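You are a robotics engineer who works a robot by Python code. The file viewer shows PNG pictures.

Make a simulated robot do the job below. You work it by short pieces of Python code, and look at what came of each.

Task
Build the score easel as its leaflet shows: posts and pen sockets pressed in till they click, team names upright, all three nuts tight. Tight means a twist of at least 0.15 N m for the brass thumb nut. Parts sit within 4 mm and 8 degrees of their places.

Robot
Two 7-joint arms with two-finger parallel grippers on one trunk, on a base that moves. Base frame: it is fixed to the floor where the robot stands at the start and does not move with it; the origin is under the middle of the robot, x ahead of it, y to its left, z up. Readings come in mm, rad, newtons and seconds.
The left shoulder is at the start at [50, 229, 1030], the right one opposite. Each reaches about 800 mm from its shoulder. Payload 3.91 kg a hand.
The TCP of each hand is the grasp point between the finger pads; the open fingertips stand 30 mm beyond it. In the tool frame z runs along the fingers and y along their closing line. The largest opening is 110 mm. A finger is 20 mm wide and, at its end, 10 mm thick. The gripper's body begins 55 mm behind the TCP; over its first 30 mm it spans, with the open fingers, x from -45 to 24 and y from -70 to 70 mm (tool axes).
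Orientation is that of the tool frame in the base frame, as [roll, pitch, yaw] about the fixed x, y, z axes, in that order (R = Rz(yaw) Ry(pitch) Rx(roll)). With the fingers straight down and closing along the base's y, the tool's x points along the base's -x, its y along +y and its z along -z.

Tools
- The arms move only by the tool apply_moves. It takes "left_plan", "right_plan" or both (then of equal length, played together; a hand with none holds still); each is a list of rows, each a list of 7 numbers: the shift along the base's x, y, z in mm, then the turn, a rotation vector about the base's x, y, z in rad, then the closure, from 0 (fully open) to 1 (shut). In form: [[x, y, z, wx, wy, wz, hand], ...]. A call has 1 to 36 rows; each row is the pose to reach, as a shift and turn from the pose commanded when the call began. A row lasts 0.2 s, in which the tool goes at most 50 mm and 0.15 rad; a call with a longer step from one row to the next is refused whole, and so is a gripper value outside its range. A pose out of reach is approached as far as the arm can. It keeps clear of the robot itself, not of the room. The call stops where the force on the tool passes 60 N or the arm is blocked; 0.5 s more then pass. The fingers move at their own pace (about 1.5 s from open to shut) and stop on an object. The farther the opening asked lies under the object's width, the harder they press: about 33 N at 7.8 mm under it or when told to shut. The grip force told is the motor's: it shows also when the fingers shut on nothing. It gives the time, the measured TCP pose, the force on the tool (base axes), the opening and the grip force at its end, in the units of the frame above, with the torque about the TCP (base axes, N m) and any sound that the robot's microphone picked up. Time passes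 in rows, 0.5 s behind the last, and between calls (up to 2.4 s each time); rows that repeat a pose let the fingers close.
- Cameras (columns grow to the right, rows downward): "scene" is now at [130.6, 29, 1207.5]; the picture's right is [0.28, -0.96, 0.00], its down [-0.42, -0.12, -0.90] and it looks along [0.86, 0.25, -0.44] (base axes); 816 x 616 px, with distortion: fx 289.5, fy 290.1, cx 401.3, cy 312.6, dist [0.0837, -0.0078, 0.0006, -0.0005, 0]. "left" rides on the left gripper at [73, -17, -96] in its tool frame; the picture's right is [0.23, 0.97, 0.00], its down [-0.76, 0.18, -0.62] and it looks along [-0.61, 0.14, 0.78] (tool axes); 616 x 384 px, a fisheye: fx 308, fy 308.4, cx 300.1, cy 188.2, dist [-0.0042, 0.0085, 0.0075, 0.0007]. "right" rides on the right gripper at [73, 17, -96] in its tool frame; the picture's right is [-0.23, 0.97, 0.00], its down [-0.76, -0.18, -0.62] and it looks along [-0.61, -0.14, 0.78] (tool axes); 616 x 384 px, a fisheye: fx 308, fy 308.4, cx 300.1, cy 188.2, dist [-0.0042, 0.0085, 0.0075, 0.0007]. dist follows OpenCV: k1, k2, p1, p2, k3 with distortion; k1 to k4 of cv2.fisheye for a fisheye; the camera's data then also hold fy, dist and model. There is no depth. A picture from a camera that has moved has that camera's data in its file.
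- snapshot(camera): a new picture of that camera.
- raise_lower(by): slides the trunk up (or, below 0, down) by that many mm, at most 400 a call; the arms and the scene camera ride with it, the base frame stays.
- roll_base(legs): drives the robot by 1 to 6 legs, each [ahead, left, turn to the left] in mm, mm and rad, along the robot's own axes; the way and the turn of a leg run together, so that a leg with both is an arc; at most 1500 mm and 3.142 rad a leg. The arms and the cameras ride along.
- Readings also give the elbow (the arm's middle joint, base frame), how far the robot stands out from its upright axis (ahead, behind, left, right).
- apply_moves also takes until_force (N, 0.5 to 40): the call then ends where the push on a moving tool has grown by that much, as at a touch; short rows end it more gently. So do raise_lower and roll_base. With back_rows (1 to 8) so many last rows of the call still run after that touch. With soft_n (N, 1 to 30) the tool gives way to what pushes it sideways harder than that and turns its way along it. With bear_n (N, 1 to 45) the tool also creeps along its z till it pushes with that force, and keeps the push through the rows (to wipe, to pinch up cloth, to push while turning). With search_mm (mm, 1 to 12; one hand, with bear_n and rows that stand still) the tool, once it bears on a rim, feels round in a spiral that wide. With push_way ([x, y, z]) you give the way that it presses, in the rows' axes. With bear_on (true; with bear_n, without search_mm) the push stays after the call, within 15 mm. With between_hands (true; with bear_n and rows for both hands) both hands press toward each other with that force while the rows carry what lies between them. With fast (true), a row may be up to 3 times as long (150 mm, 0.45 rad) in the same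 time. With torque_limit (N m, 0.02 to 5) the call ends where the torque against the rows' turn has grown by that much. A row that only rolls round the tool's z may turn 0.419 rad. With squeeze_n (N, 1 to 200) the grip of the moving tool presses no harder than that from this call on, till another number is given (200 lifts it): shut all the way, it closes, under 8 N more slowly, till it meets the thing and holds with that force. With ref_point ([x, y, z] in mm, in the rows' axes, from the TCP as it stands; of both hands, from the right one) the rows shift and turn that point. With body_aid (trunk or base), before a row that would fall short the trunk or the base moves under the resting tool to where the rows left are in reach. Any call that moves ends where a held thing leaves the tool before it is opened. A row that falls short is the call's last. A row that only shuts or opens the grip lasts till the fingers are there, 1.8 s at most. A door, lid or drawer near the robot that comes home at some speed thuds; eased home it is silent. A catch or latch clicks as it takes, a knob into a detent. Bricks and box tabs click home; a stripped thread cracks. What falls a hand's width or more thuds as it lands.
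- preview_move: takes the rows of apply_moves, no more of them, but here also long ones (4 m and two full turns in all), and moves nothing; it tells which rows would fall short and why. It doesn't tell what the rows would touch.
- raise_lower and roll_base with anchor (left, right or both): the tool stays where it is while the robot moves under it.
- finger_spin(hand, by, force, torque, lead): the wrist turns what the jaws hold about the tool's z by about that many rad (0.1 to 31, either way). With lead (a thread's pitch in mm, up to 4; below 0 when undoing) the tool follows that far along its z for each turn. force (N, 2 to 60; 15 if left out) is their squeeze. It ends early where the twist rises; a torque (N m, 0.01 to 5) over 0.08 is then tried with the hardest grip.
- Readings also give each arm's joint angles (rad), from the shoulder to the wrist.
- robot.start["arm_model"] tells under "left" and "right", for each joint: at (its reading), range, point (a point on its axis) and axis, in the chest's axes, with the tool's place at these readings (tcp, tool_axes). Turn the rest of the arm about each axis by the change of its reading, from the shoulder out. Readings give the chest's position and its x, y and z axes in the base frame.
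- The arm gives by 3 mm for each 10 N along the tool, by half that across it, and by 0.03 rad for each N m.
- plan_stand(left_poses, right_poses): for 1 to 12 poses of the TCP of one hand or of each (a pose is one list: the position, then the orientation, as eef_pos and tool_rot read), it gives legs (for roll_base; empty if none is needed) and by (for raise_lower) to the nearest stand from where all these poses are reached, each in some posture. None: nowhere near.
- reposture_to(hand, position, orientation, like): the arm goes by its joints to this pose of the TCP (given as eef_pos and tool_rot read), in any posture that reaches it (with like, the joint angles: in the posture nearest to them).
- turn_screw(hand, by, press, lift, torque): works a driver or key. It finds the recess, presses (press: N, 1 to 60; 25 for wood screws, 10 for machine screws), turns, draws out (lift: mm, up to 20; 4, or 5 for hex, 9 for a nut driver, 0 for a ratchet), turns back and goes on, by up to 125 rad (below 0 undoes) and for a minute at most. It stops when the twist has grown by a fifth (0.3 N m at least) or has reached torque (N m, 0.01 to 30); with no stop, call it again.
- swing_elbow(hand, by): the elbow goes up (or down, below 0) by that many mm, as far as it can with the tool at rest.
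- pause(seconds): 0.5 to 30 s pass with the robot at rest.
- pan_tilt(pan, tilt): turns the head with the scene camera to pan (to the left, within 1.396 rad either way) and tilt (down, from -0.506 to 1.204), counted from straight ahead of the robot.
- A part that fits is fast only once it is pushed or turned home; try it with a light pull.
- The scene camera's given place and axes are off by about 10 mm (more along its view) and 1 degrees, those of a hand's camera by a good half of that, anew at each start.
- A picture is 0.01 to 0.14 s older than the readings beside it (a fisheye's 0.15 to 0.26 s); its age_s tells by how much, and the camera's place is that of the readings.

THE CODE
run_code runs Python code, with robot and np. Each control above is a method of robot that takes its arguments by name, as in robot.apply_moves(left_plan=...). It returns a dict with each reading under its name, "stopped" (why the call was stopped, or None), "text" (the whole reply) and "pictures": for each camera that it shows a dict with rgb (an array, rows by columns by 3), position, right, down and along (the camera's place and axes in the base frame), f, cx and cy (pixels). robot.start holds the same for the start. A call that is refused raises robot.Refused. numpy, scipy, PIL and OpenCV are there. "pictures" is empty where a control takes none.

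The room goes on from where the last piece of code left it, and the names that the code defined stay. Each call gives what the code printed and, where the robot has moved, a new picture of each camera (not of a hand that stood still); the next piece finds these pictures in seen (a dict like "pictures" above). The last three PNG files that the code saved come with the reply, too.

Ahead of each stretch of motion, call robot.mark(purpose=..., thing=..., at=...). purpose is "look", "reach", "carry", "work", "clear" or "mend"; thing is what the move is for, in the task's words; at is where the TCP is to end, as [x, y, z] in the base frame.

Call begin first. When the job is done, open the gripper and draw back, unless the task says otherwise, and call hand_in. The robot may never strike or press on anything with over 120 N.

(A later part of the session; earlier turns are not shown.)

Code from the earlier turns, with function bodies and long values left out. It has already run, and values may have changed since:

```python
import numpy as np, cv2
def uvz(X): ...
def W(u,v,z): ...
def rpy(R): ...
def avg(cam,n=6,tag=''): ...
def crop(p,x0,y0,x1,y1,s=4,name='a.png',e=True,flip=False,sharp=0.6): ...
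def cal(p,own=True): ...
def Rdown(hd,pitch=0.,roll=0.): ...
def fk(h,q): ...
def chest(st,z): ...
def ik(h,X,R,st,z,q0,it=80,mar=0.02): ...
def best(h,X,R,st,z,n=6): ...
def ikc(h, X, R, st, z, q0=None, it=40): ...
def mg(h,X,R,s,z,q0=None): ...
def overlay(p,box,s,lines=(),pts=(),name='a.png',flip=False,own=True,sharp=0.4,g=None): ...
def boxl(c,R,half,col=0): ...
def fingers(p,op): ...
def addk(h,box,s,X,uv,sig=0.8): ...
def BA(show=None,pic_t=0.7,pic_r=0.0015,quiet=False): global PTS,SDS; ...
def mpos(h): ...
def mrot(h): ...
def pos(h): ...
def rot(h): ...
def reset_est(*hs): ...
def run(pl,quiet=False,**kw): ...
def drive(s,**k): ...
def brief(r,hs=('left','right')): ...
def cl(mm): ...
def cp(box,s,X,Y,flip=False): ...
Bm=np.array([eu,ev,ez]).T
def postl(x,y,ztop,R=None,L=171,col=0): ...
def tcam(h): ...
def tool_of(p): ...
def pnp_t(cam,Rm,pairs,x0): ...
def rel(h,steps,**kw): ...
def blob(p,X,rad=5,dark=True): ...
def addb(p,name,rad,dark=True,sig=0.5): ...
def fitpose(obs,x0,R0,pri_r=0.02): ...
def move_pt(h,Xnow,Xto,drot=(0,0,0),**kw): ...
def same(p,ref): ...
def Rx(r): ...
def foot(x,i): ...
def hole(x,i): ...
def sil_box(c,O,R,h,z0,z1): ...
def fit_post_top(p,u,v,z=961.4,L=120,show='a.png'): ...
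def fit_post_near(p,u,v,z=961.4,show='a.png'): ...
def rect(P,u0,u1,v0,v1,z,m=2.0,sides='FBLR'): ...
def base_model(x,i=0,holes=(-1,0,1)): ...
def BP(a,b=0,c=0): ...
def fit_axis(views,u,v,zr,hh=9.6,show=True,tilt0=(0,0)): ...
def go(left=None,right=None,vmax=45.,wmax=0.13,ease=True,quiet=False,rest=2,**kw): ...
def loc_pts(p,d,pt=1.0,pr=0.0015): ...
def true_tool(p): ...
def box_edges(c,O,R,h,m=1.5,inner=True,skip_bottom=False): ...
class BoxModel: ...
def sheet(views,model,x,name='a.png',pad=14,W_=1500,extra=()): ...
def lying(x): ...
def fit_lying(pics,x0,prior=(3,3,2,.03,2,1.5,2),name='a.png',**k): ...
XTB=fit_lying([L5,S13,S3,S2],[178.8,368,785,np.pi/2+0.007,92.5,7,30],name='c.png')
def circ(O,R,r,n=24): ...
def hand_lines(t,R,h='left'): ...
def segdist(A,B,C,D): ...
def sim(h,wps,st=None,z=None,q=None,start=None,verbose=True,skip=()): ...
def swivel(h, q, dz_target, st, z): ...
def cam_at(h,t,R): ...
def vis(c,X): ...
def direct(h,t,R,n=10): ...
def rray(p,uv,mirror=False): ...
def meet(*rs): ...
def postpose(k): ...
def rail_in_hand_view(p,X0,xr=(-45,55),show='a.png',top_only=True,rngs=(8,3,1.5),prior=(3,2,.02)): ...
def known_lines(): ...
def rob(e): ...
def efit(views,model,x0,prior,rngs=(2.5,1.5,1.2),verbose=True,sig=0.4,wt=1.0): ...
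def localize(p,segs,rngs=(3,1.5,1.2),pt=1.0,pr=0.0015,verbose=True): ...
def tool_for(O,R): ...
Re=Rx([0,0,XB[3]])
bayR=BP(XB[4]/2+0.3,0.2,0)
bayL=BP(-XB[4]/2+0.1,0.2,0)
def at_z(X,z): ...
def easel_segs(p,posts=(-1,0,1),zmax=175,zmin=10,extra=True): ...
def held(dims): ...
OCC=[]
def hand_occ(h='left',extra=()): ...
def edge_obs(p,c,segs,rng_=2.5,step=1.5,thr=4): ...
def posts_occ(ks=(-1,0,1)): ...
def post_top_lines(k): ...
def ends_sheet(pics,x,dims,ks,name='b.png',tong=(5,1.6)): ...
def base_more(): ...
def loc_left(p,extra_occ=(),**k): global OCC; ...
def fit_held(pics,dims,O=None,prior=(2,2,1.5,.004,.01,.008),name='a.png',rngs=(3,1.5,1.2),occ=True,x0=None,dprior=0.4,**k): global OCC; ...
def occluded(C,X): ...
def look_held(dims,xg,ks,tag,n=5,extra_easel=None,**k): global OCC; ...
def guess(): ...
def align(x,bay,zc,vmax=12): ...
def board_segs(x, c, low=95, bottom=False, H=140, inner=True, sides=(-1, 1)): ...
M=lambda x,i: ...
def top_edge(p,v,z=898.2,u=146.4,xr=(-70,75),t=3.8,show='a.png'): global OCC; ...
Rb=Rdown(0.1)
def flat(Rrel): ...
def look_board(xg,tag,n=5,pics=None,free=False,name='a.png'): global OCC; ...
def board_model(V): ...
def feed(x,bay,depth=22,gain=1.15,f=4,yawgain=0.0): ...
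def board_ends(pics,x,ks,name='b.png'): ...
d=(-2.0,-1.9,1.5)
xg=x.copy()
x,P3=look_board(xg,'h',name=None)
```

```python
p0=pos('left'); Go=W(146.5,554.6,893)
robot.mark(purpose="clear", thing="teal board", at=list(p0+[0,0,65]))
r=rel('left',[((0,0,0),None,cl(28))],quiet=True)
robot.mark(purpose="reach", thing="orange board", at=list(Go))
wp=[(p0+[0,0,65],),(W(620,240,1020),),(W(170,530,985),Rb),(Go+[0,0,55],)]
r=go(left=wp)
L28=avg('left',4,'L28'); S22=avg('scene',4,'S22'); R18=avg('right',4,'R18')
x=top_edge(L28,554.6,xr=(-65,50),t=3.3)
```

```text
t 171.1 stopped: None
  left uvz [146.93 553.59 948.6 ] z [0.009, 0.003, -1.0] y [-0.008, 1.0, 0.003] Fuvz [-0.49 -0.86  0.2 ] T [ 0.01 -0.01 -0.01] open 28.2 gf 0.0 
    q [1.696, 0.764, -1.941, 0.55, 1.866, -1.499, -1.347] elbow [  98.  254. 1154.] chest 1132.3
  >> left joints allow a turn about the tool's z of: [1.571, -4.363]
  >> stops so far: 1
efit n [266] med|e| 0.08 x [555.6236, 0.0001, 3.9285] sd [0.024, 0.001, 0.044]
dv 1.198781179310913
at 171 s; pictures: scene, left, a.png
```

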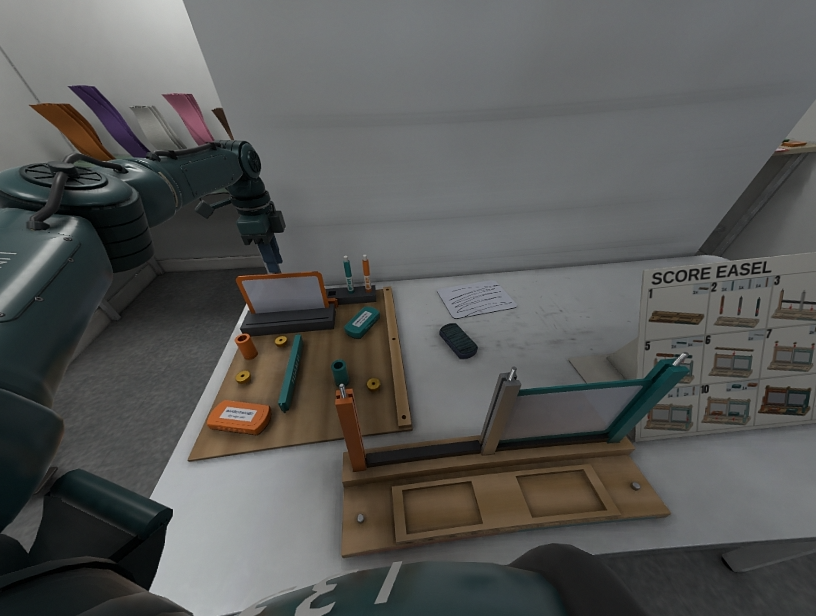

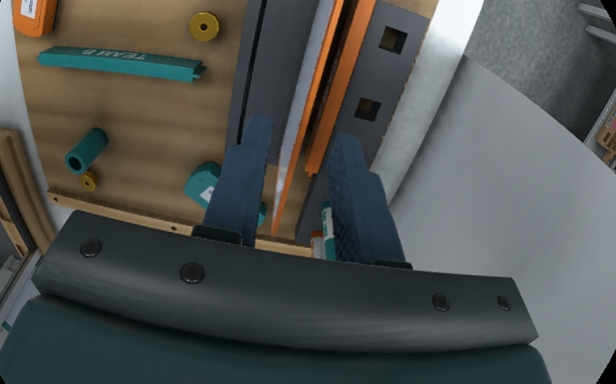

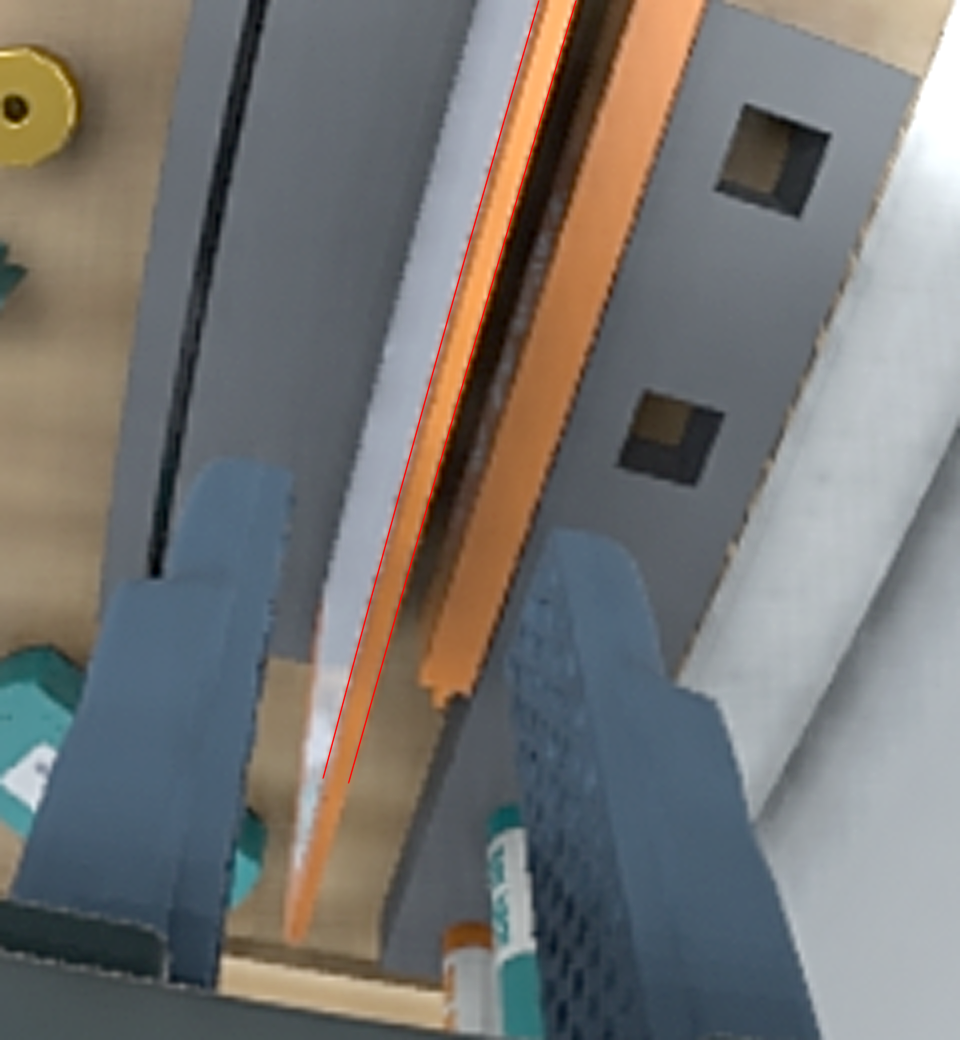

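```python
r=go(left=[(pos('left')+Bm@[-0.4,1.4,-55.5],Rb)],vmax=26,rest=1)
L29=avg('left',3,'L29'); x=top_edge(L29,555.5,xr=(-60,30),show=None,t=3)
dv=float(np.clip(x[0]-uvz(tool_of(L29)[0])[1],-3,3))
r=rel('left',[((0,dv*0.8,0),None,1.0)]); assert 1<r['left_opening']<5
gp,gR=pos('left'),rot('left')
HOLD=dict(o=gR.T@(W(146.5,uvz(gp)[1],898.2)-gp),R=flat(gR.T@Rx([0,0,0.002]))); HOLD['o'][1]=0; HOLD['o']=HOLD['o']+HOLD['R']@[0,0,-141]
robot.mark(purpose="carry", thing="orange board", at=list(W(430,143,941)))
r=go(left=[(gp+[0,0,45],)],vmax=16,rest=0); assert abs(r['left_ft_force'][2])<4
tp,tR=tool_for(at_z(bayL,1001),Re)
wp=[(W(185,500,1005),),(W(410,240,1150),tR),(tp+[0,0,10],),(tp,)]
r=go(left=wp)
FIXOCC=[(BP(104,0,85),Re,np.array([98,8,72.]))]
x,P3=look_board(guess(),'i'); print('bay',uvz(bayL))
```

```text
t 172.2 stopped: None
  left uvz [146.73 556.64 895.1 ] z [-0.003, 0.002, -1.0] y [0.001, 1.0, 0.002] Fuvz [-0.24  0.14 -0.6 ] T [ 0.   -0.01 -0.01] open 28.2 gf 0.1 
    q [1.567, 0.731, -1.901, 0.482, 1.862, -1.414, -1.386] elbow [ 109.  261. 1124.] chest 1132.3
  >> left joints allow a turn about the tool's z of: [1.571, -4.363]
  >> stops so far: 1
efit n [245] med|e| 0.10 x [555.4504, -0.0001, 2.8147] sd [0.027, 0.001, 0.031]
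dv -1.060915649407434
t 173.0 stopped: None
  left uvz [145.81 555.05 894.4 ] z [-0.003, 0.002, -1.0] y [0.001, 1.0, 0.002] Fuvz [-0.21 -0.37  0.5 ] T [0.01 0.05 0.01] open 2.6 gf 32.6 
    q [1.571, 0.738, -1.902, 0.499, 1.861, -1.412, -1.375] elbow [ 107.  261. 1126.] chest 1132.3
  >> left joints allow a turn about the tool's z of: [1.571, -4.363]
  >> stops so far: 1
t 174.2 stopped: None
  left uvz [145.82 554.64 939.  ] z [-0.003, 0.002, -1.0] y [0.001, 1.0, 0.002] Fuvz [ 0.47 -0.6  -1.6 ] T [0.   0.   0.01] open 2.5 gf 32.4 
    q [1.693, 0.757, -1.984, 0.552, 1.894, -1.475, -1.356] elbow [ 100.  259. 1152.] chest 1129.7
  >> left joints allow a turn about the tool's z of: [1.571, -4.363]
  >> stops so far: 1
t 177.7 stopped: None
  left uvz [ 430.4  144.  1139.6] z [-0.007, -0.002, -1.0] y [-0.001, 1.0, -0.002] Fuvz [-0.57 -0.57 -1.  ] T [0.05 0.02 0.  ] open 2.5 gf 32.9 
    q [2.32, 0.545, -1.724, 1.958, 2.253, -1.574, 0.25] elbow [ 137.  203. 1317.] chest 1132.9
  >> left joints allow a turn about the tool's z of: [3.491, -3.316]
  >> stops so far: 1
dd [[-0.36, 0.23, 0.01, -0.03, 0.03, 0.08], [-0.57, 1.77, -1.54, -0.01, -0.09, 0.08], [-0.63, -0.94, -0.32, 0.06, -0.03, -0.0]]
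efit n [608, 174, 182] med|e| 0.13 x [429.1306, 142.6506, 1001.0627, -0.0006, 0.0048, -0.0001, 97.4036, 10.3419, 140.8751, 0.1364, -0.4361, -0.3034] sd [0.078, 0.082, 0.085, 0.001, 0.001, 0.001, 0.059, 0.084, 0.093, 0.054, 0.145, 0.082]
bay [430.04 143.32 789.4 ]
at 178 s; pictures: scene, left, a.png
```

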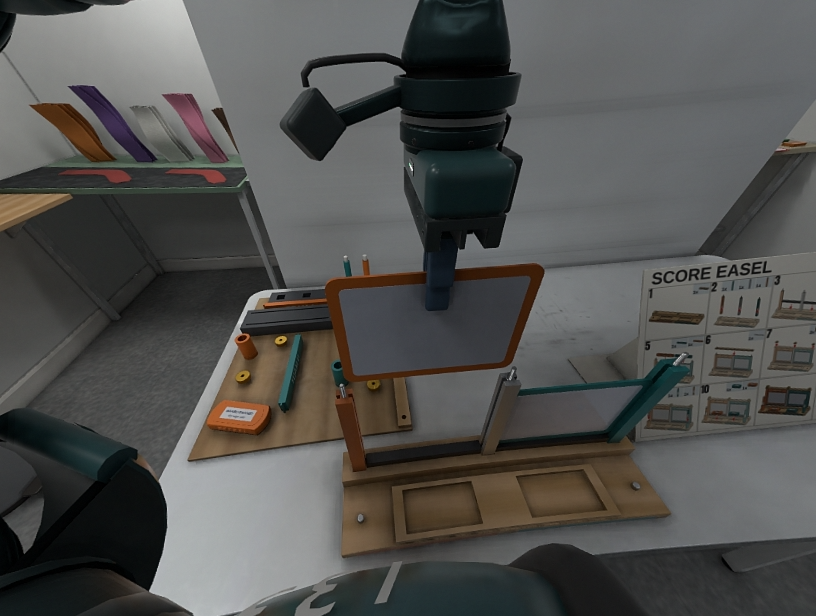

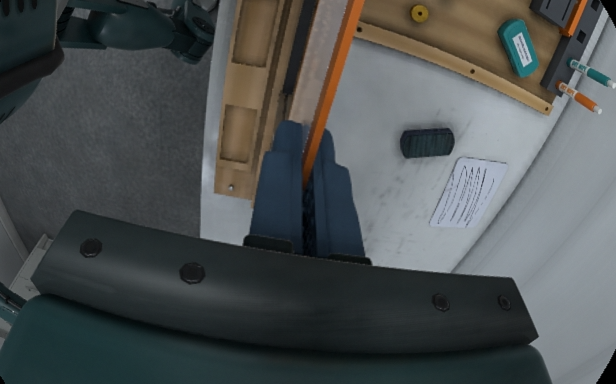

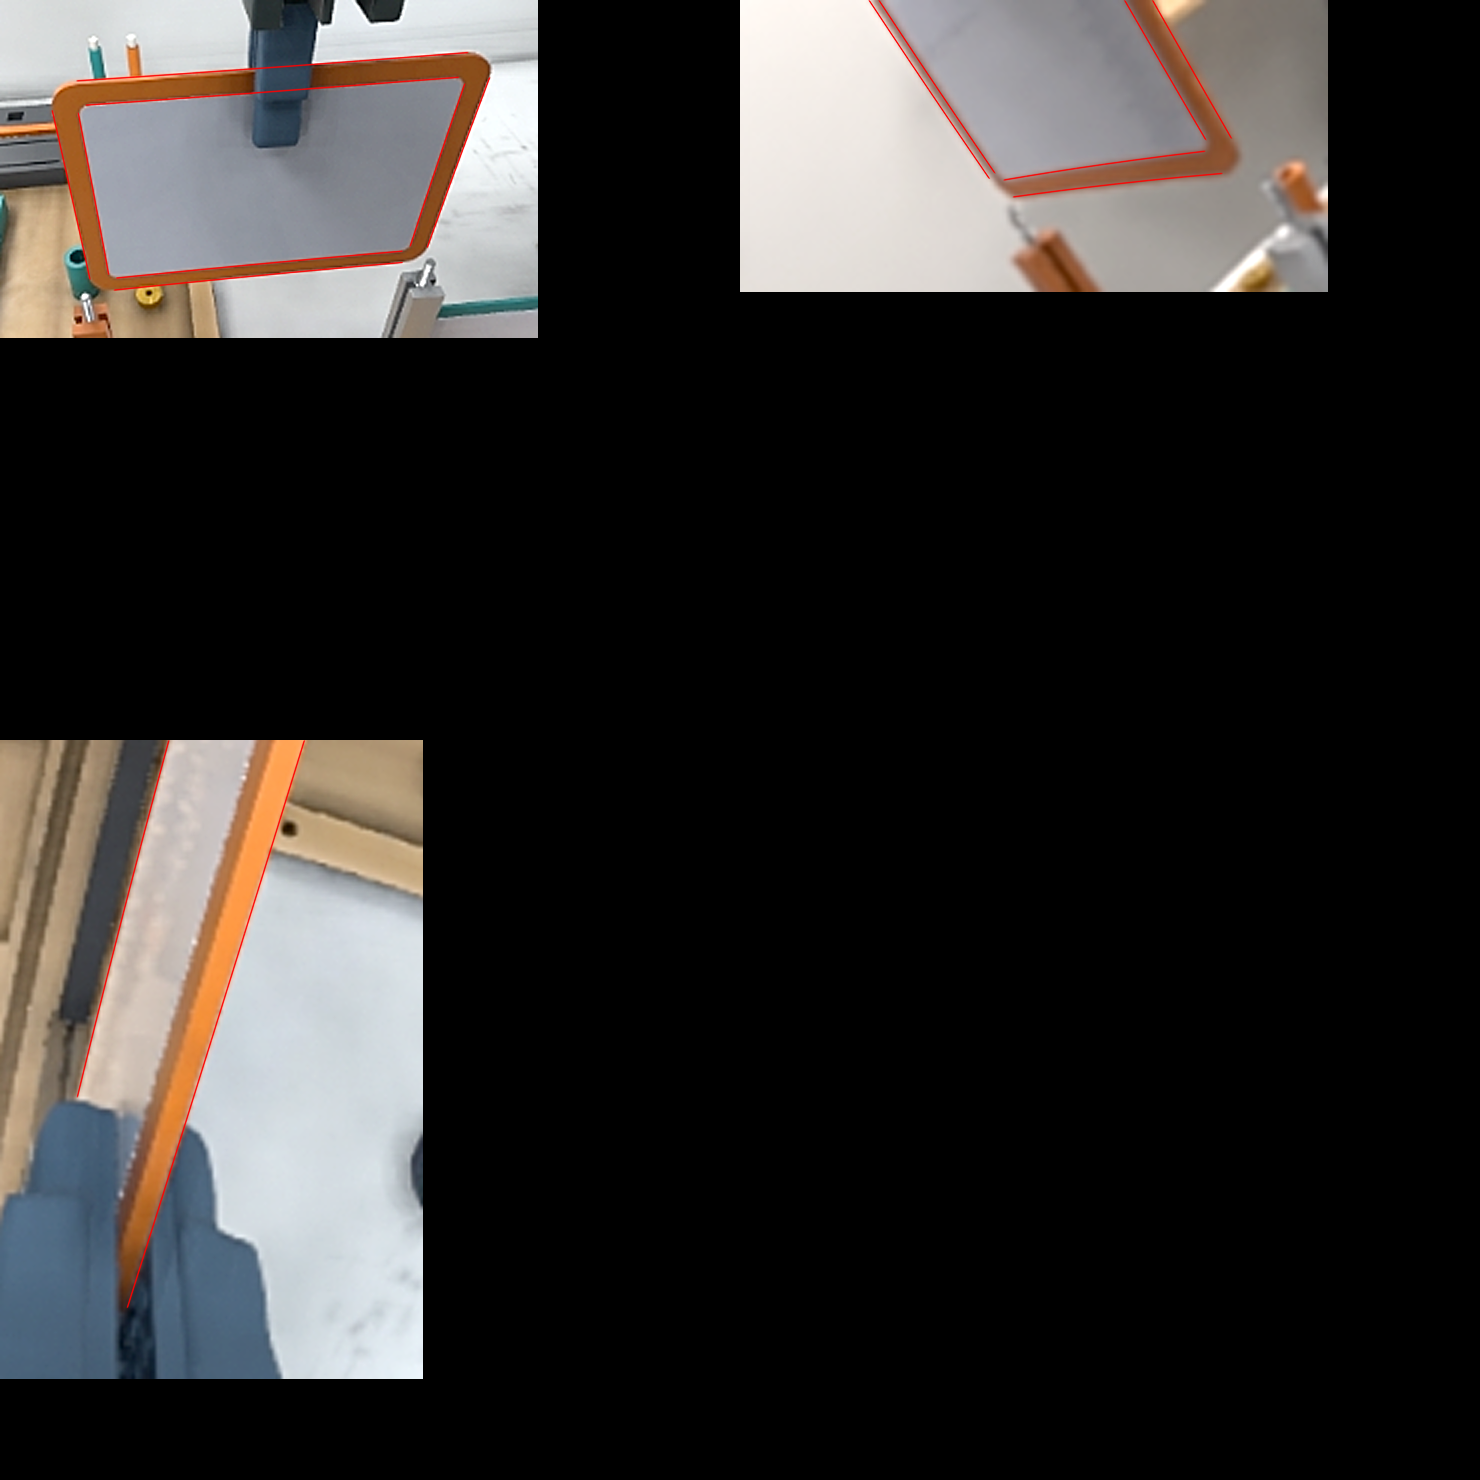

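```python
S23=P3[0]
r=align(x,bayL,976.5)
x,P3=look_board(guess(),'j',name=None); print('bay',uvz(bayL))
```

```text
t 178.8 stopped: None
  left uvz [ 429.33  143.72 1114.  ] z [0.002, -0.002, -1.0] y [-0.008, 1.0, -0.002] Fuvz [ 0.48  0.54 -0.5 ] T [0.   0.   0.04] open 2.5 gf 33.1 
    q [2.297, 0.557, -1.761, 2.018, 2.211, -1.508, 0.274] elbow [ 137.  208. 1313.] chest 1132.9
  >> left joints allow a turn about the tool's z of: [3.491, -3.316]
  >> stops so far: 1
dd [[-0.36, 0.25, -0.1, -0.03, 0.03, 0.07], [-0.61, 1.69, -1.47, -0.01, -0.09, 0.07], [-0.08, -0.28, -0.18, 0.01, -0.03, 0.03]]
efit n [571, 217, 187] med|e| 0.14 x [429.1322, 142.6744, 976.5751, -0.0012, -0.0018, 0.0103, 97.4443, 10.3269, 140.8645, 0.1469, -0.558, -0.301] sd [0.089, 0.081, 0.093, 0.001, 0.001, 0.001, 0.061, 0.085, 0.095, 0.058, 0.153, 0.08]
bay [430.04 143.32 789.4 ]
at 179 s; pictures: scene, left
```

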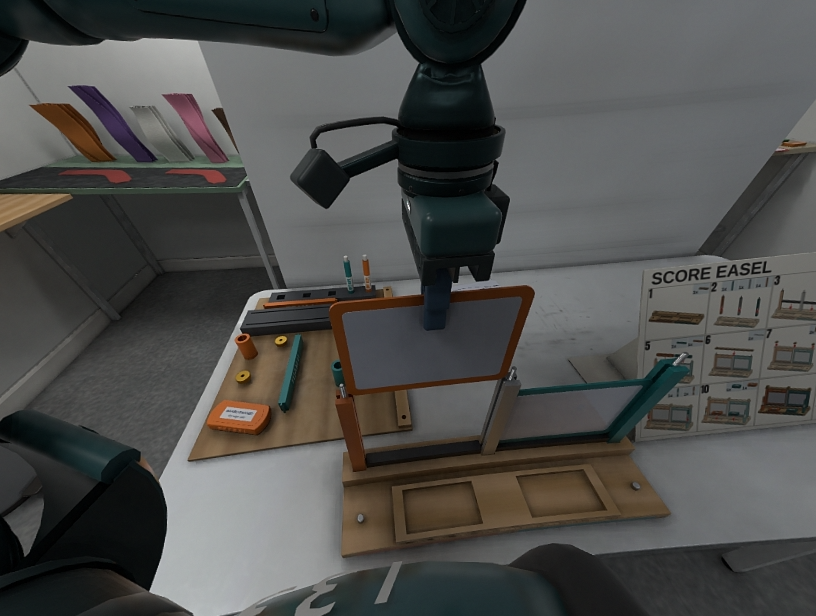

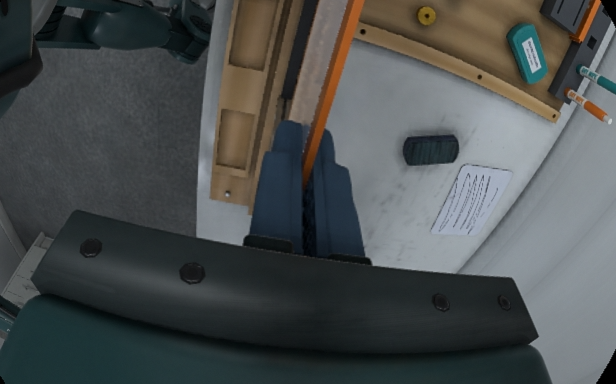

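```python
robot.mark(purpose="work", thing="orange board", at=list(W(430,143,941)))
d=(0.7,0.7)
r=rel('left',[((*d,0),)]+[((*d,-z),) for z in [2,4,6,8,11,16,22]+list(np.arange(35,171,15))+[174,178,182]],until_force=5.5)
```

```text
t 187.3 stopped: stopped in row 20 (left hand): the force on the tool changed by as much as was asked; the commanded pose now lies on the row's line, as far along as the tool got
  left uvz [430.94 143.53 941.5 ] z [0.002, -0.002, -1.0] y [-0.006, 1.0, -0.002] Fuvz [ 0.45  0.64 -0.6 ] T [ 0.04  0.04 -0.02] open 2.5 gf 32.8 
    q [2.016, 0.494, -2.019, 2.185, 1.78, -1.171, 0.454] elbow [ 173.  245. 1247.] chest 1133.0
  >> left joints allow a turn about the tool's z of: [3.491, -2.967]
  >> stops so far: 1
  >> stopped in row 20 (left hand): the force on the tool changed by as much as was asked; the commanded pose now lies on the row's line, as far along as the tool got
at 187 s; pictures: scene, left
```

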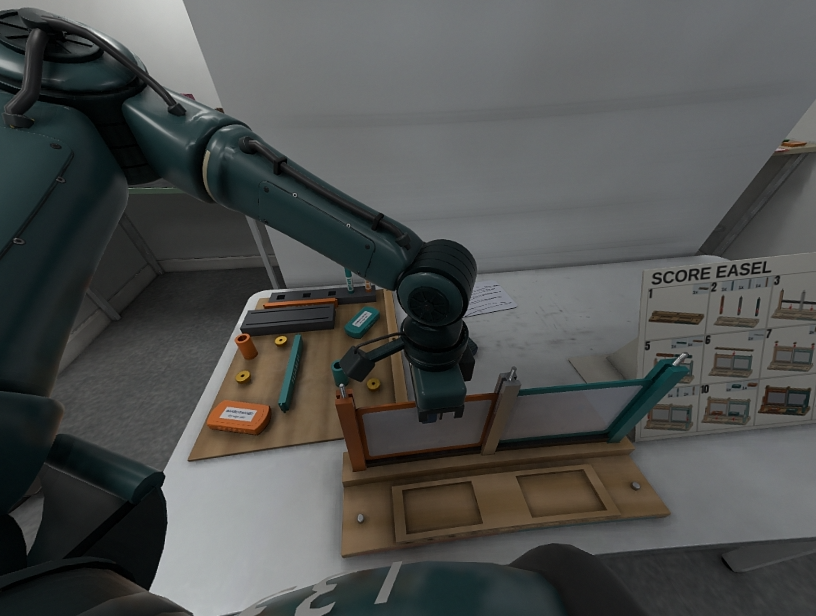

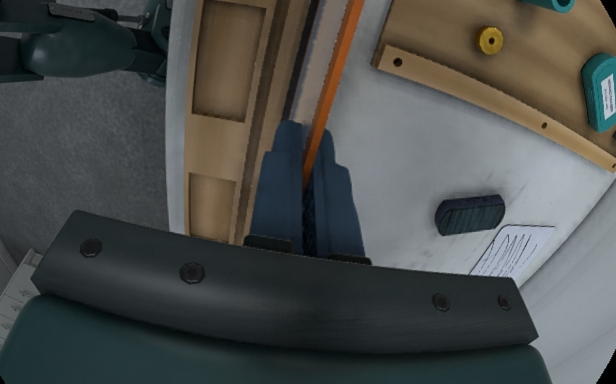

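```python
S24=avg('scene',6,'S24')
p0=pos('left'); RB=Rdown(np.degrees(XTB[3])); Gb=W(XTB[0],XTB[1],795)
robot.mark(purpose="clear", thing="orange board", at=list(p0+[0,0,65]))
r=rel('left',[((0,0,0),None,cl(34))],quiet=True)
robot.mark(purpose="reach", thing="teal name strip", at=list(Gb))
wp=[(p0+[0,0,70],),(W(400,250,1020),),(W(200,360,920),RB),(Gb+[0,0,40],)]
sim('left',wp,verbose=False)
r=go(left=wp)
L30=avg('left',5,'L30'); S25=avg('scene',5,'S25'); R19=avg('right',4,'R19')
XTB[5]=6.9
d,dy=rail_in_hand_view(L30,XTB,xr=(10,60),rngs=(5,2,1.5),prior=(3,1,.02))
crop(S24,235,280,395,345,9,'b.png')
```

```text
margin (np.float64(0.21), 3) maxerr 0.000 {'body': (55, 'postM', [431.0, 143.0, 965.0]), 'cam': (56, 'postL', [431.0, 143.0, 965.0])}
t 192.6 stopped: None
  left uvz [178.35 368.31 838.4 ] z [-0.002, 0.002, -1.0] y [-1.0, 0.002, 0.002] Fuvz [-1.16  1.24  0.4 ] T [-0.01  0.01 -0.01] open 34.4 gf 0.1 
    q [1.785, 1.241, -2.171, 1.735, 1.574, -1.169, 0.93] elbow [ -31.  187. 1146.] chest 1132.4
  >> left joints allow a turn about the tool's z of: [3.84, -1.92]
  >> stops so far: 1
efit n [129] med|e| 0.26 x [1.3842, -2.4123, -0.0003] sd [0.125, 0.631, 0.002]
bar rel tcp [ -0.89   0.   -55.16] yaw err 0.0010651237166305065
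at 193 s; pictures: scene, left, a.png, b.png
```

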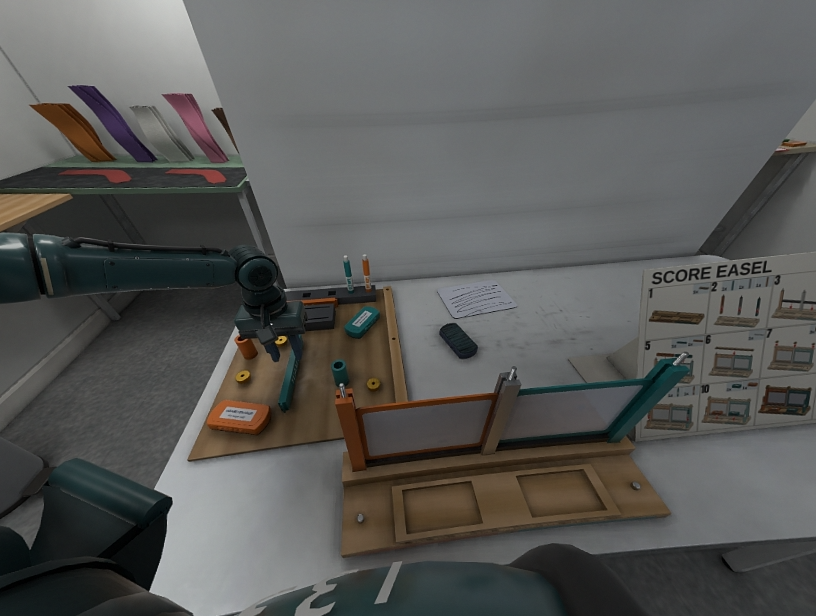

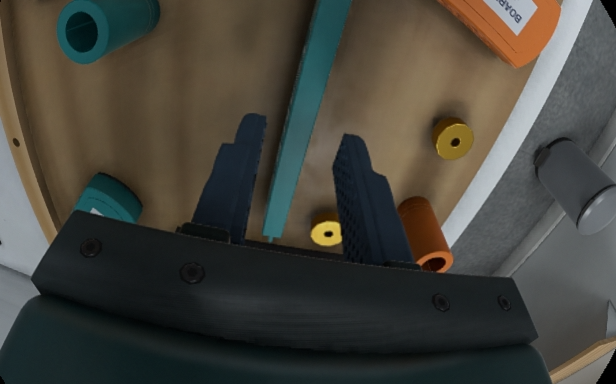

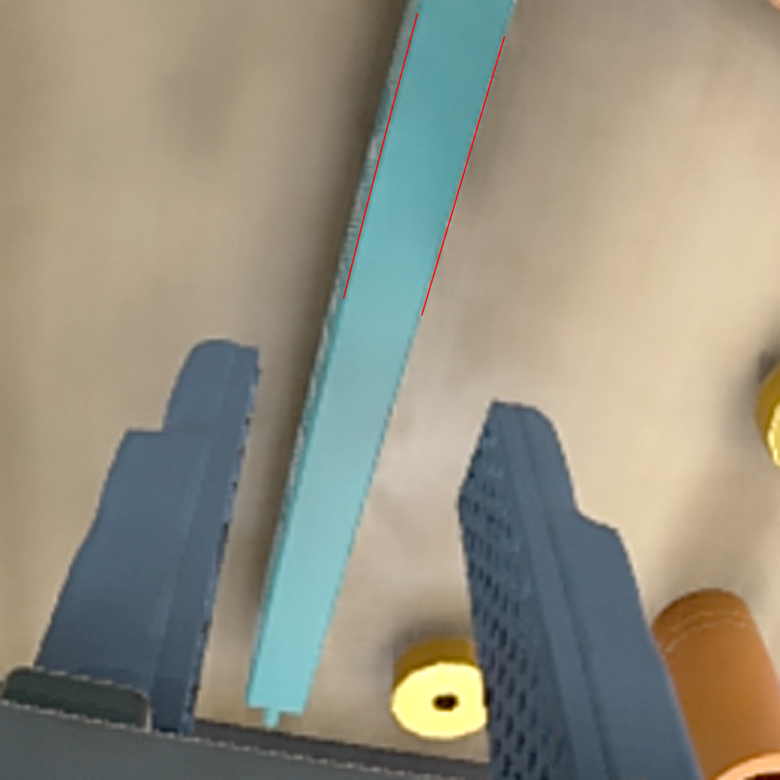

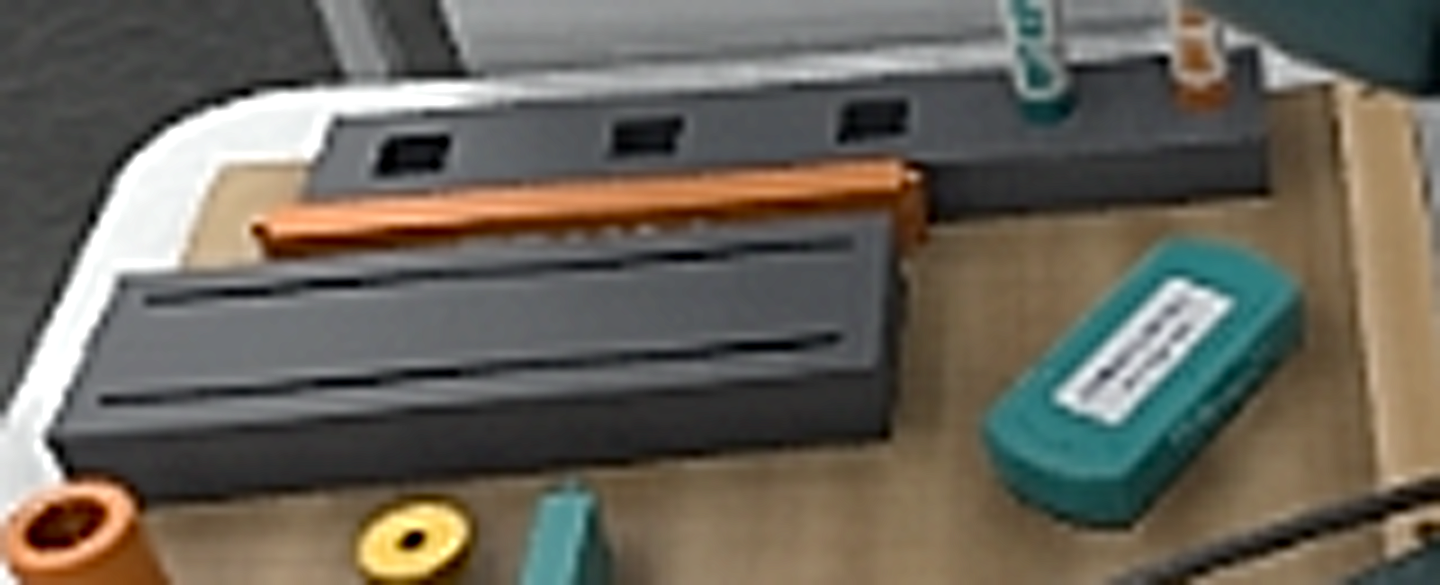

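```python
r=go(left=[(at_z(pos('left')+Bm@[-0.9,-0.5,0],795),RB)],vmax=22,rest=0)
r=rel('left',[((0,0,0),None,1.0)]); assert 11<r['left_opening']<16
gp,gR=pos('left'),rot('left'); O,R,_=lying(XTB)
HOLD=dict(o=gR.T@(O-gp),R=flat(gR.T@R)); HOLD['o'][1]=0; print(HOLD['o'])
DS=[92.4,6.9,13.9]
tp,tR=tool_for(at_z(bayR,1001+14),Re)
robot.mark(purpose="carry", thing="teal name strip", at=list(at_z(tp,984)))
wp=[(gp+[0,0,75],),(W(240,345,945),Rdown(65)),(W(560,245,1055),tR),(tp+[0,0,12],),(tp,)]
r=go(left=wp)
FIXOCC=[(BP(s*104,0,85),Re,np.array([98,8,72.])) for s in(-1,1)]
def look_held(dims,xg,ks,tag,n=5,**k):
    S=avg('scene',n,'S'+tag); R_=avg('right',n,'R'+tag); L=avg('left',n,'L'+tag)
    global OCC
    O,R=W(*xg[:3]),Rx(xg[3:6]); ho=[(O,R,np.array(dims)+[6,1.5,1.5])]+FIXOCC
    OCC=hand_occ()+ho+hand_occ('right')[:3]
    try:
        for p in(S,R_): localize(p,easel_segs(p),verbose=False)
    finally: OCC=[]
    loc_left(L,ho,verbose=False); print('dd',[np.r_[p['dd'][:3],np.degrees(p['dd'][3:])].round(2).tolist() for p in(S,R_,L)])
    x=fit_held([S,R_,L],dims,x0=xg,inner=False,rngs=(5,2,1.3),**k)
    return x,(S,R_,L)
x,P3=look_held(DS,guess(),(0,1),'k',name='a.png'); print('bay',uvz(bayR)); ends_sheet(P3[:2],x,DS,(0,1))
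```

```text
t 193.3 stopped: None
  left uvz [174.58 367.71 792.6 ] z [-0.002, 0.002, -1.0] y [-1.0, 0.002, 0.002] Fuvz [-0.24  0.14 -0.5 ] T [0.01 0.01 0.  ] open 34.4 gf 0.0 
    q [1.67, 1.196, -2.183, 1.676, 1.55, -1.049, 0.932] elbow [ -21.  199. 1134.] chest 1132.4
  >> left joints allow a turn about the tool's z of: [3.84, -1.92]
  >> stops so far: 1
t 194.1 stopped: None
  left uvz [174.59 368.44 792.9 ] z [-0.002, 0.004, -1.0] y [-1.0, 0.002, 0.002] Fuvz [-0.37 -0.93 -0.6 ] T [-0.   -0.06 -0.01] open 12.8 gf 33.1 
    q [1.67, 1.197, -2.183, 1.679, 1.546, -1.049, 0.934] elbow [ -19.  197. 1131.] chest 1132.4
  >> left joints allow a turn about the tool's z of: [3.84, -1.92]
  >> stops so far: 1
[ 0.47  0.   22.48]
t 198.4 stopped: None
  left uvz [ 640.44  142.1  1037.5 ] z [-0.003, -0.001, -1.0] y [-0.007, 1.0, -0.001] Fuvz [-0.36 -0.2  -0.3 ] T [ 0.02 -0.01 -0.02] open 12.8 gf 32.8 
    q [1.922, -0.087, -1.703, 1.302, 1.953, -1.517, 0.25] elbow [ 346.  197. 1238.] chest 1133.7
  >> left joints allow a turn about the tool's z of: [3.316, -3.142]
  >> stops so far: 1
dd [[-0.46, 0.22, -0.19, -0.03, 0.03, 0.06], [-0.46, 1.38, -1.27, -0.05, -0.11, 0.04], [1.56, -1.53, -0.05, 0.06, 0.06, 0.06]]
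guess [639.3458, 142.6927, 1015.0179, -0.0004, 0.0041, 0.0062]
efit n [142, 152, 85] med|e| 0.22 x [640.2915, 141.6533, 1012.7147, 0.0009, 0.003, 0.0015, -0.2316, 0.4266, 0.4879] sd [0.171, 0.074, 0.111, 0.004, 0.002, 0.001, 0.058, 0.067, 0.058]
bay [638.05 144.11 789.4 ]
at 198 s; pictures: scene, left, a.png, b.png
```

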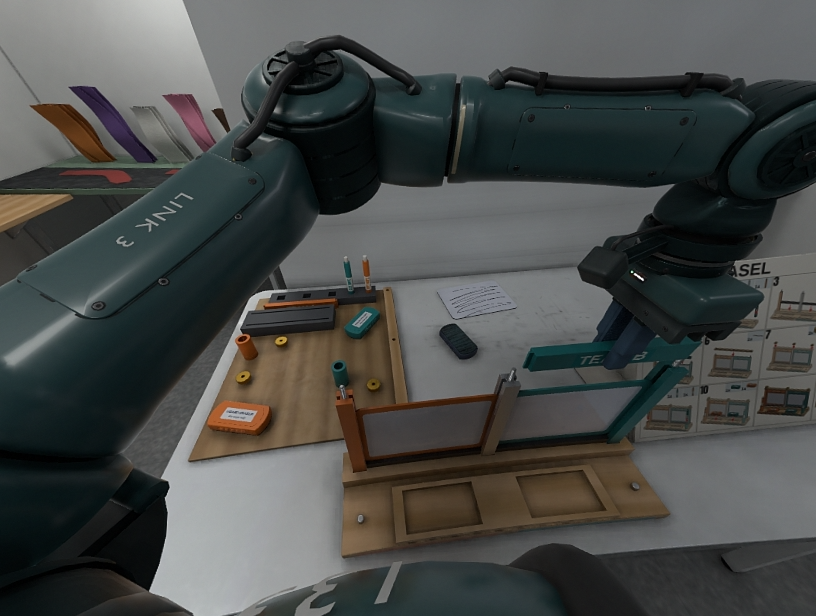

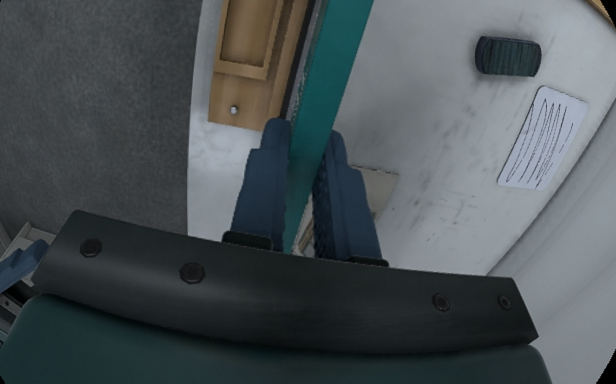

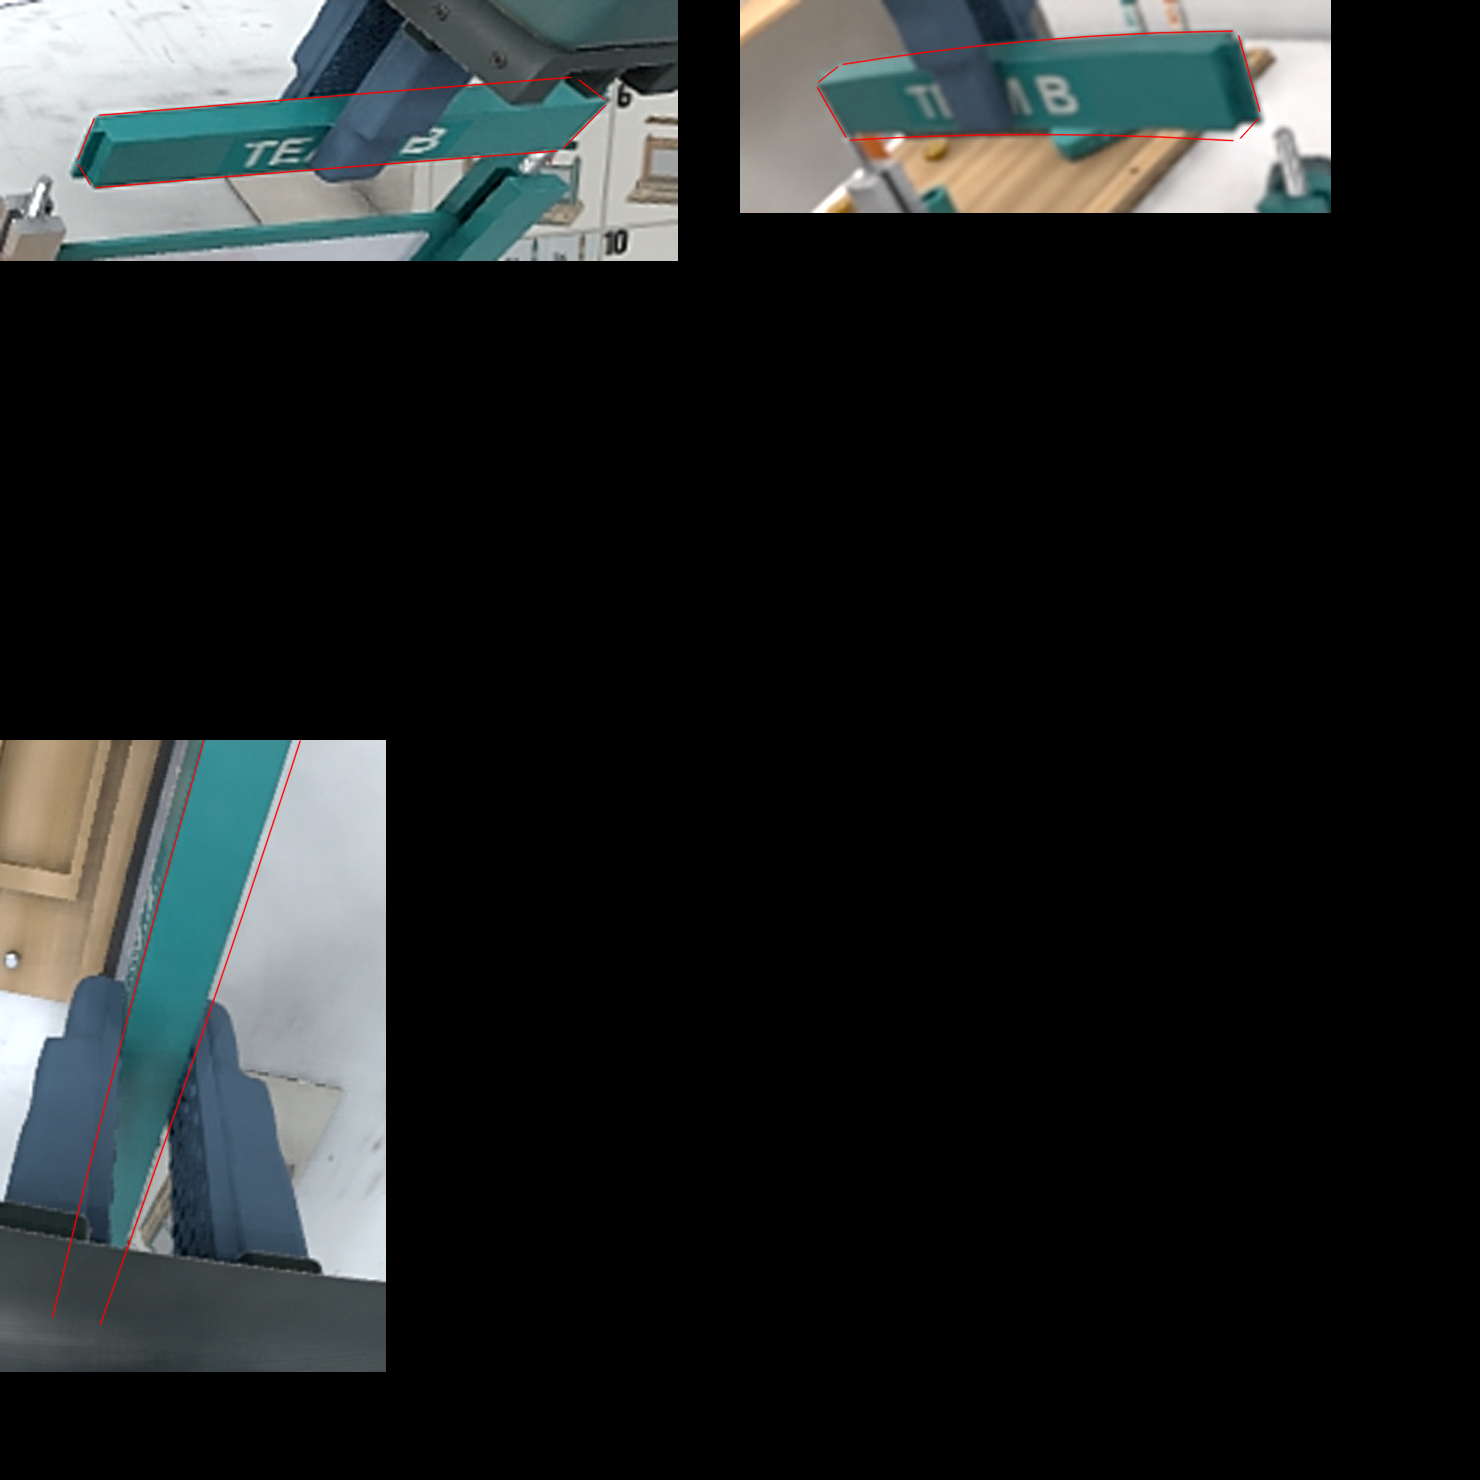

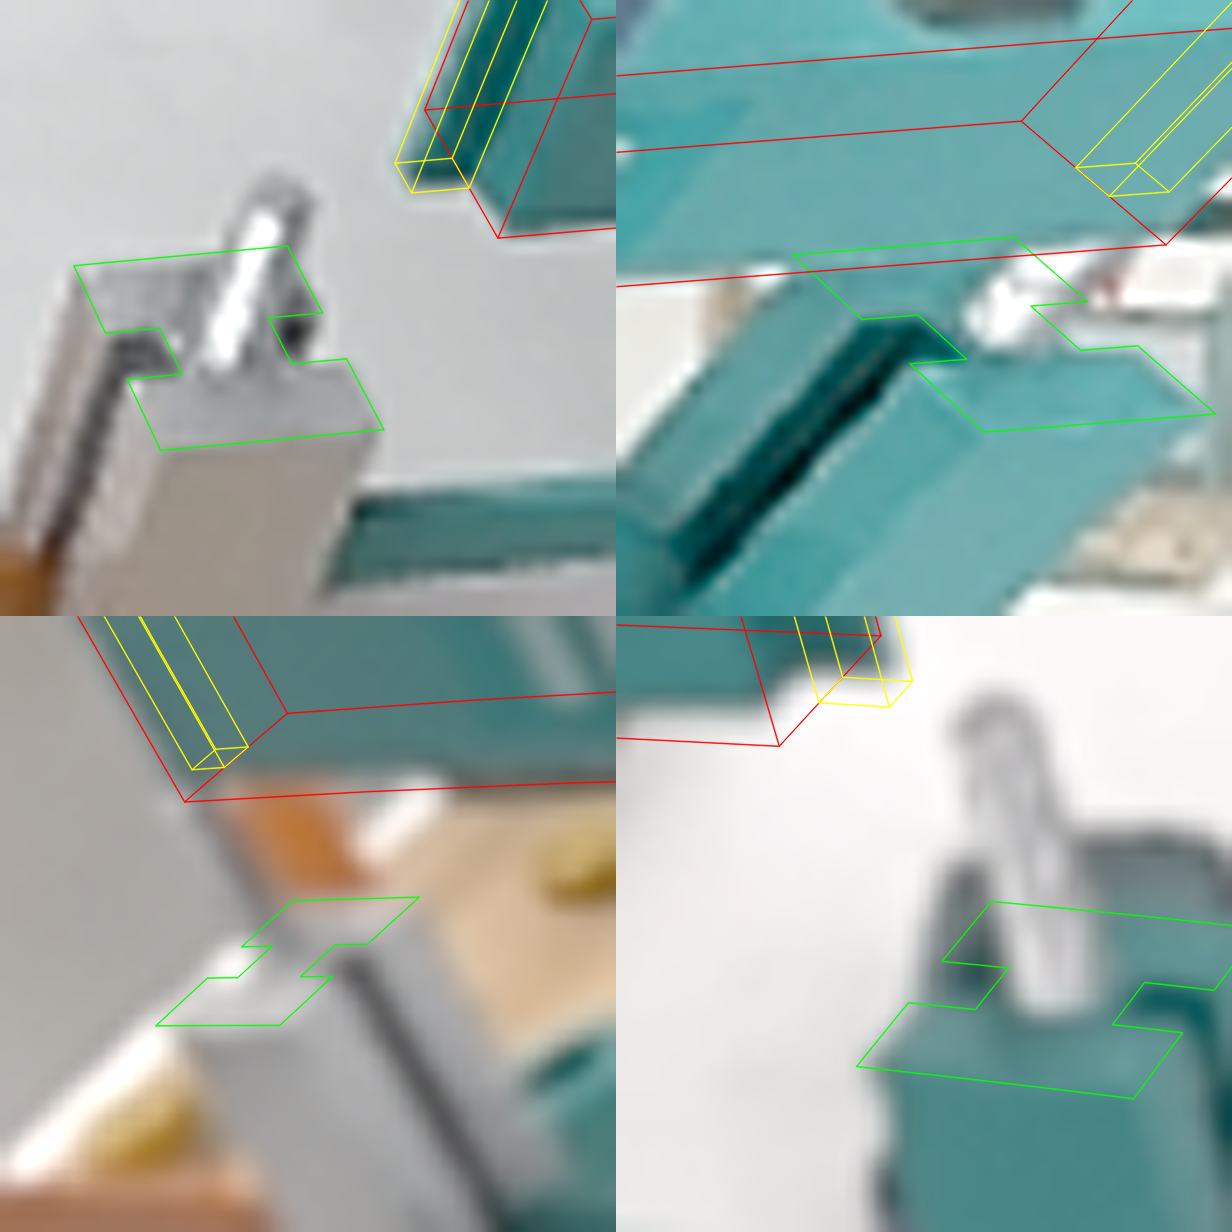

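```python
def fit_bar(pics,dims,xg,dp=(0.3,0.3,0.3),rngs=(3,1.8,1.3),name='a.png',inner=True):
    global OCC
    V=[(p,cal(p)) for p in pics]; x0=np.r_[xg[:6],dims,[0]*len(pics)]
    Ms=[BoxModel([V[i]],x0,(lambda i:lambda x:(W(*x[:3]),Rx(x[3:6]),x[6:9]+x[9+i]))(i),**(dict(inner=False,skip_bottom=True,axes=(0,)) if pics[i]['cam']=='left' else dict(inner=inner))) for i in range(len(V))]
    M=lambda x,i:Ms[i](x,0)
    OCC=hand_occ(extra=posts_occ())
    try: x=efit(V,M,x0,np.r_[2,2,2,.004,.01,.008,dp,[0.12]*len(pics)],rngs=rngs)
    finally: OCC=[]
    if name: sheet(V,M,x,name,pad=25)
    return x
x=fit_bar(P3,[92.3,6.5,13.2],[640,141.3,1013.6,0,0.003,0.004],dp=(1,.3,1))
```

```text
efit n [202, 228, 85] med|e| 0.17 x [640.6992, 140.6857, 1014.2232, -0.0007, -0.0004, 0.0012, 93.1504, 6.8891, 13.3838, -0.0045, -0.0017, 0.0833] sd [0.169, 0.144, 0.147, 0.004, 0.001, 0.001, 0.199, 0.091, 0.122, 0.084, 0.088, 0.1]
at 198 s; pictures: a.png
```

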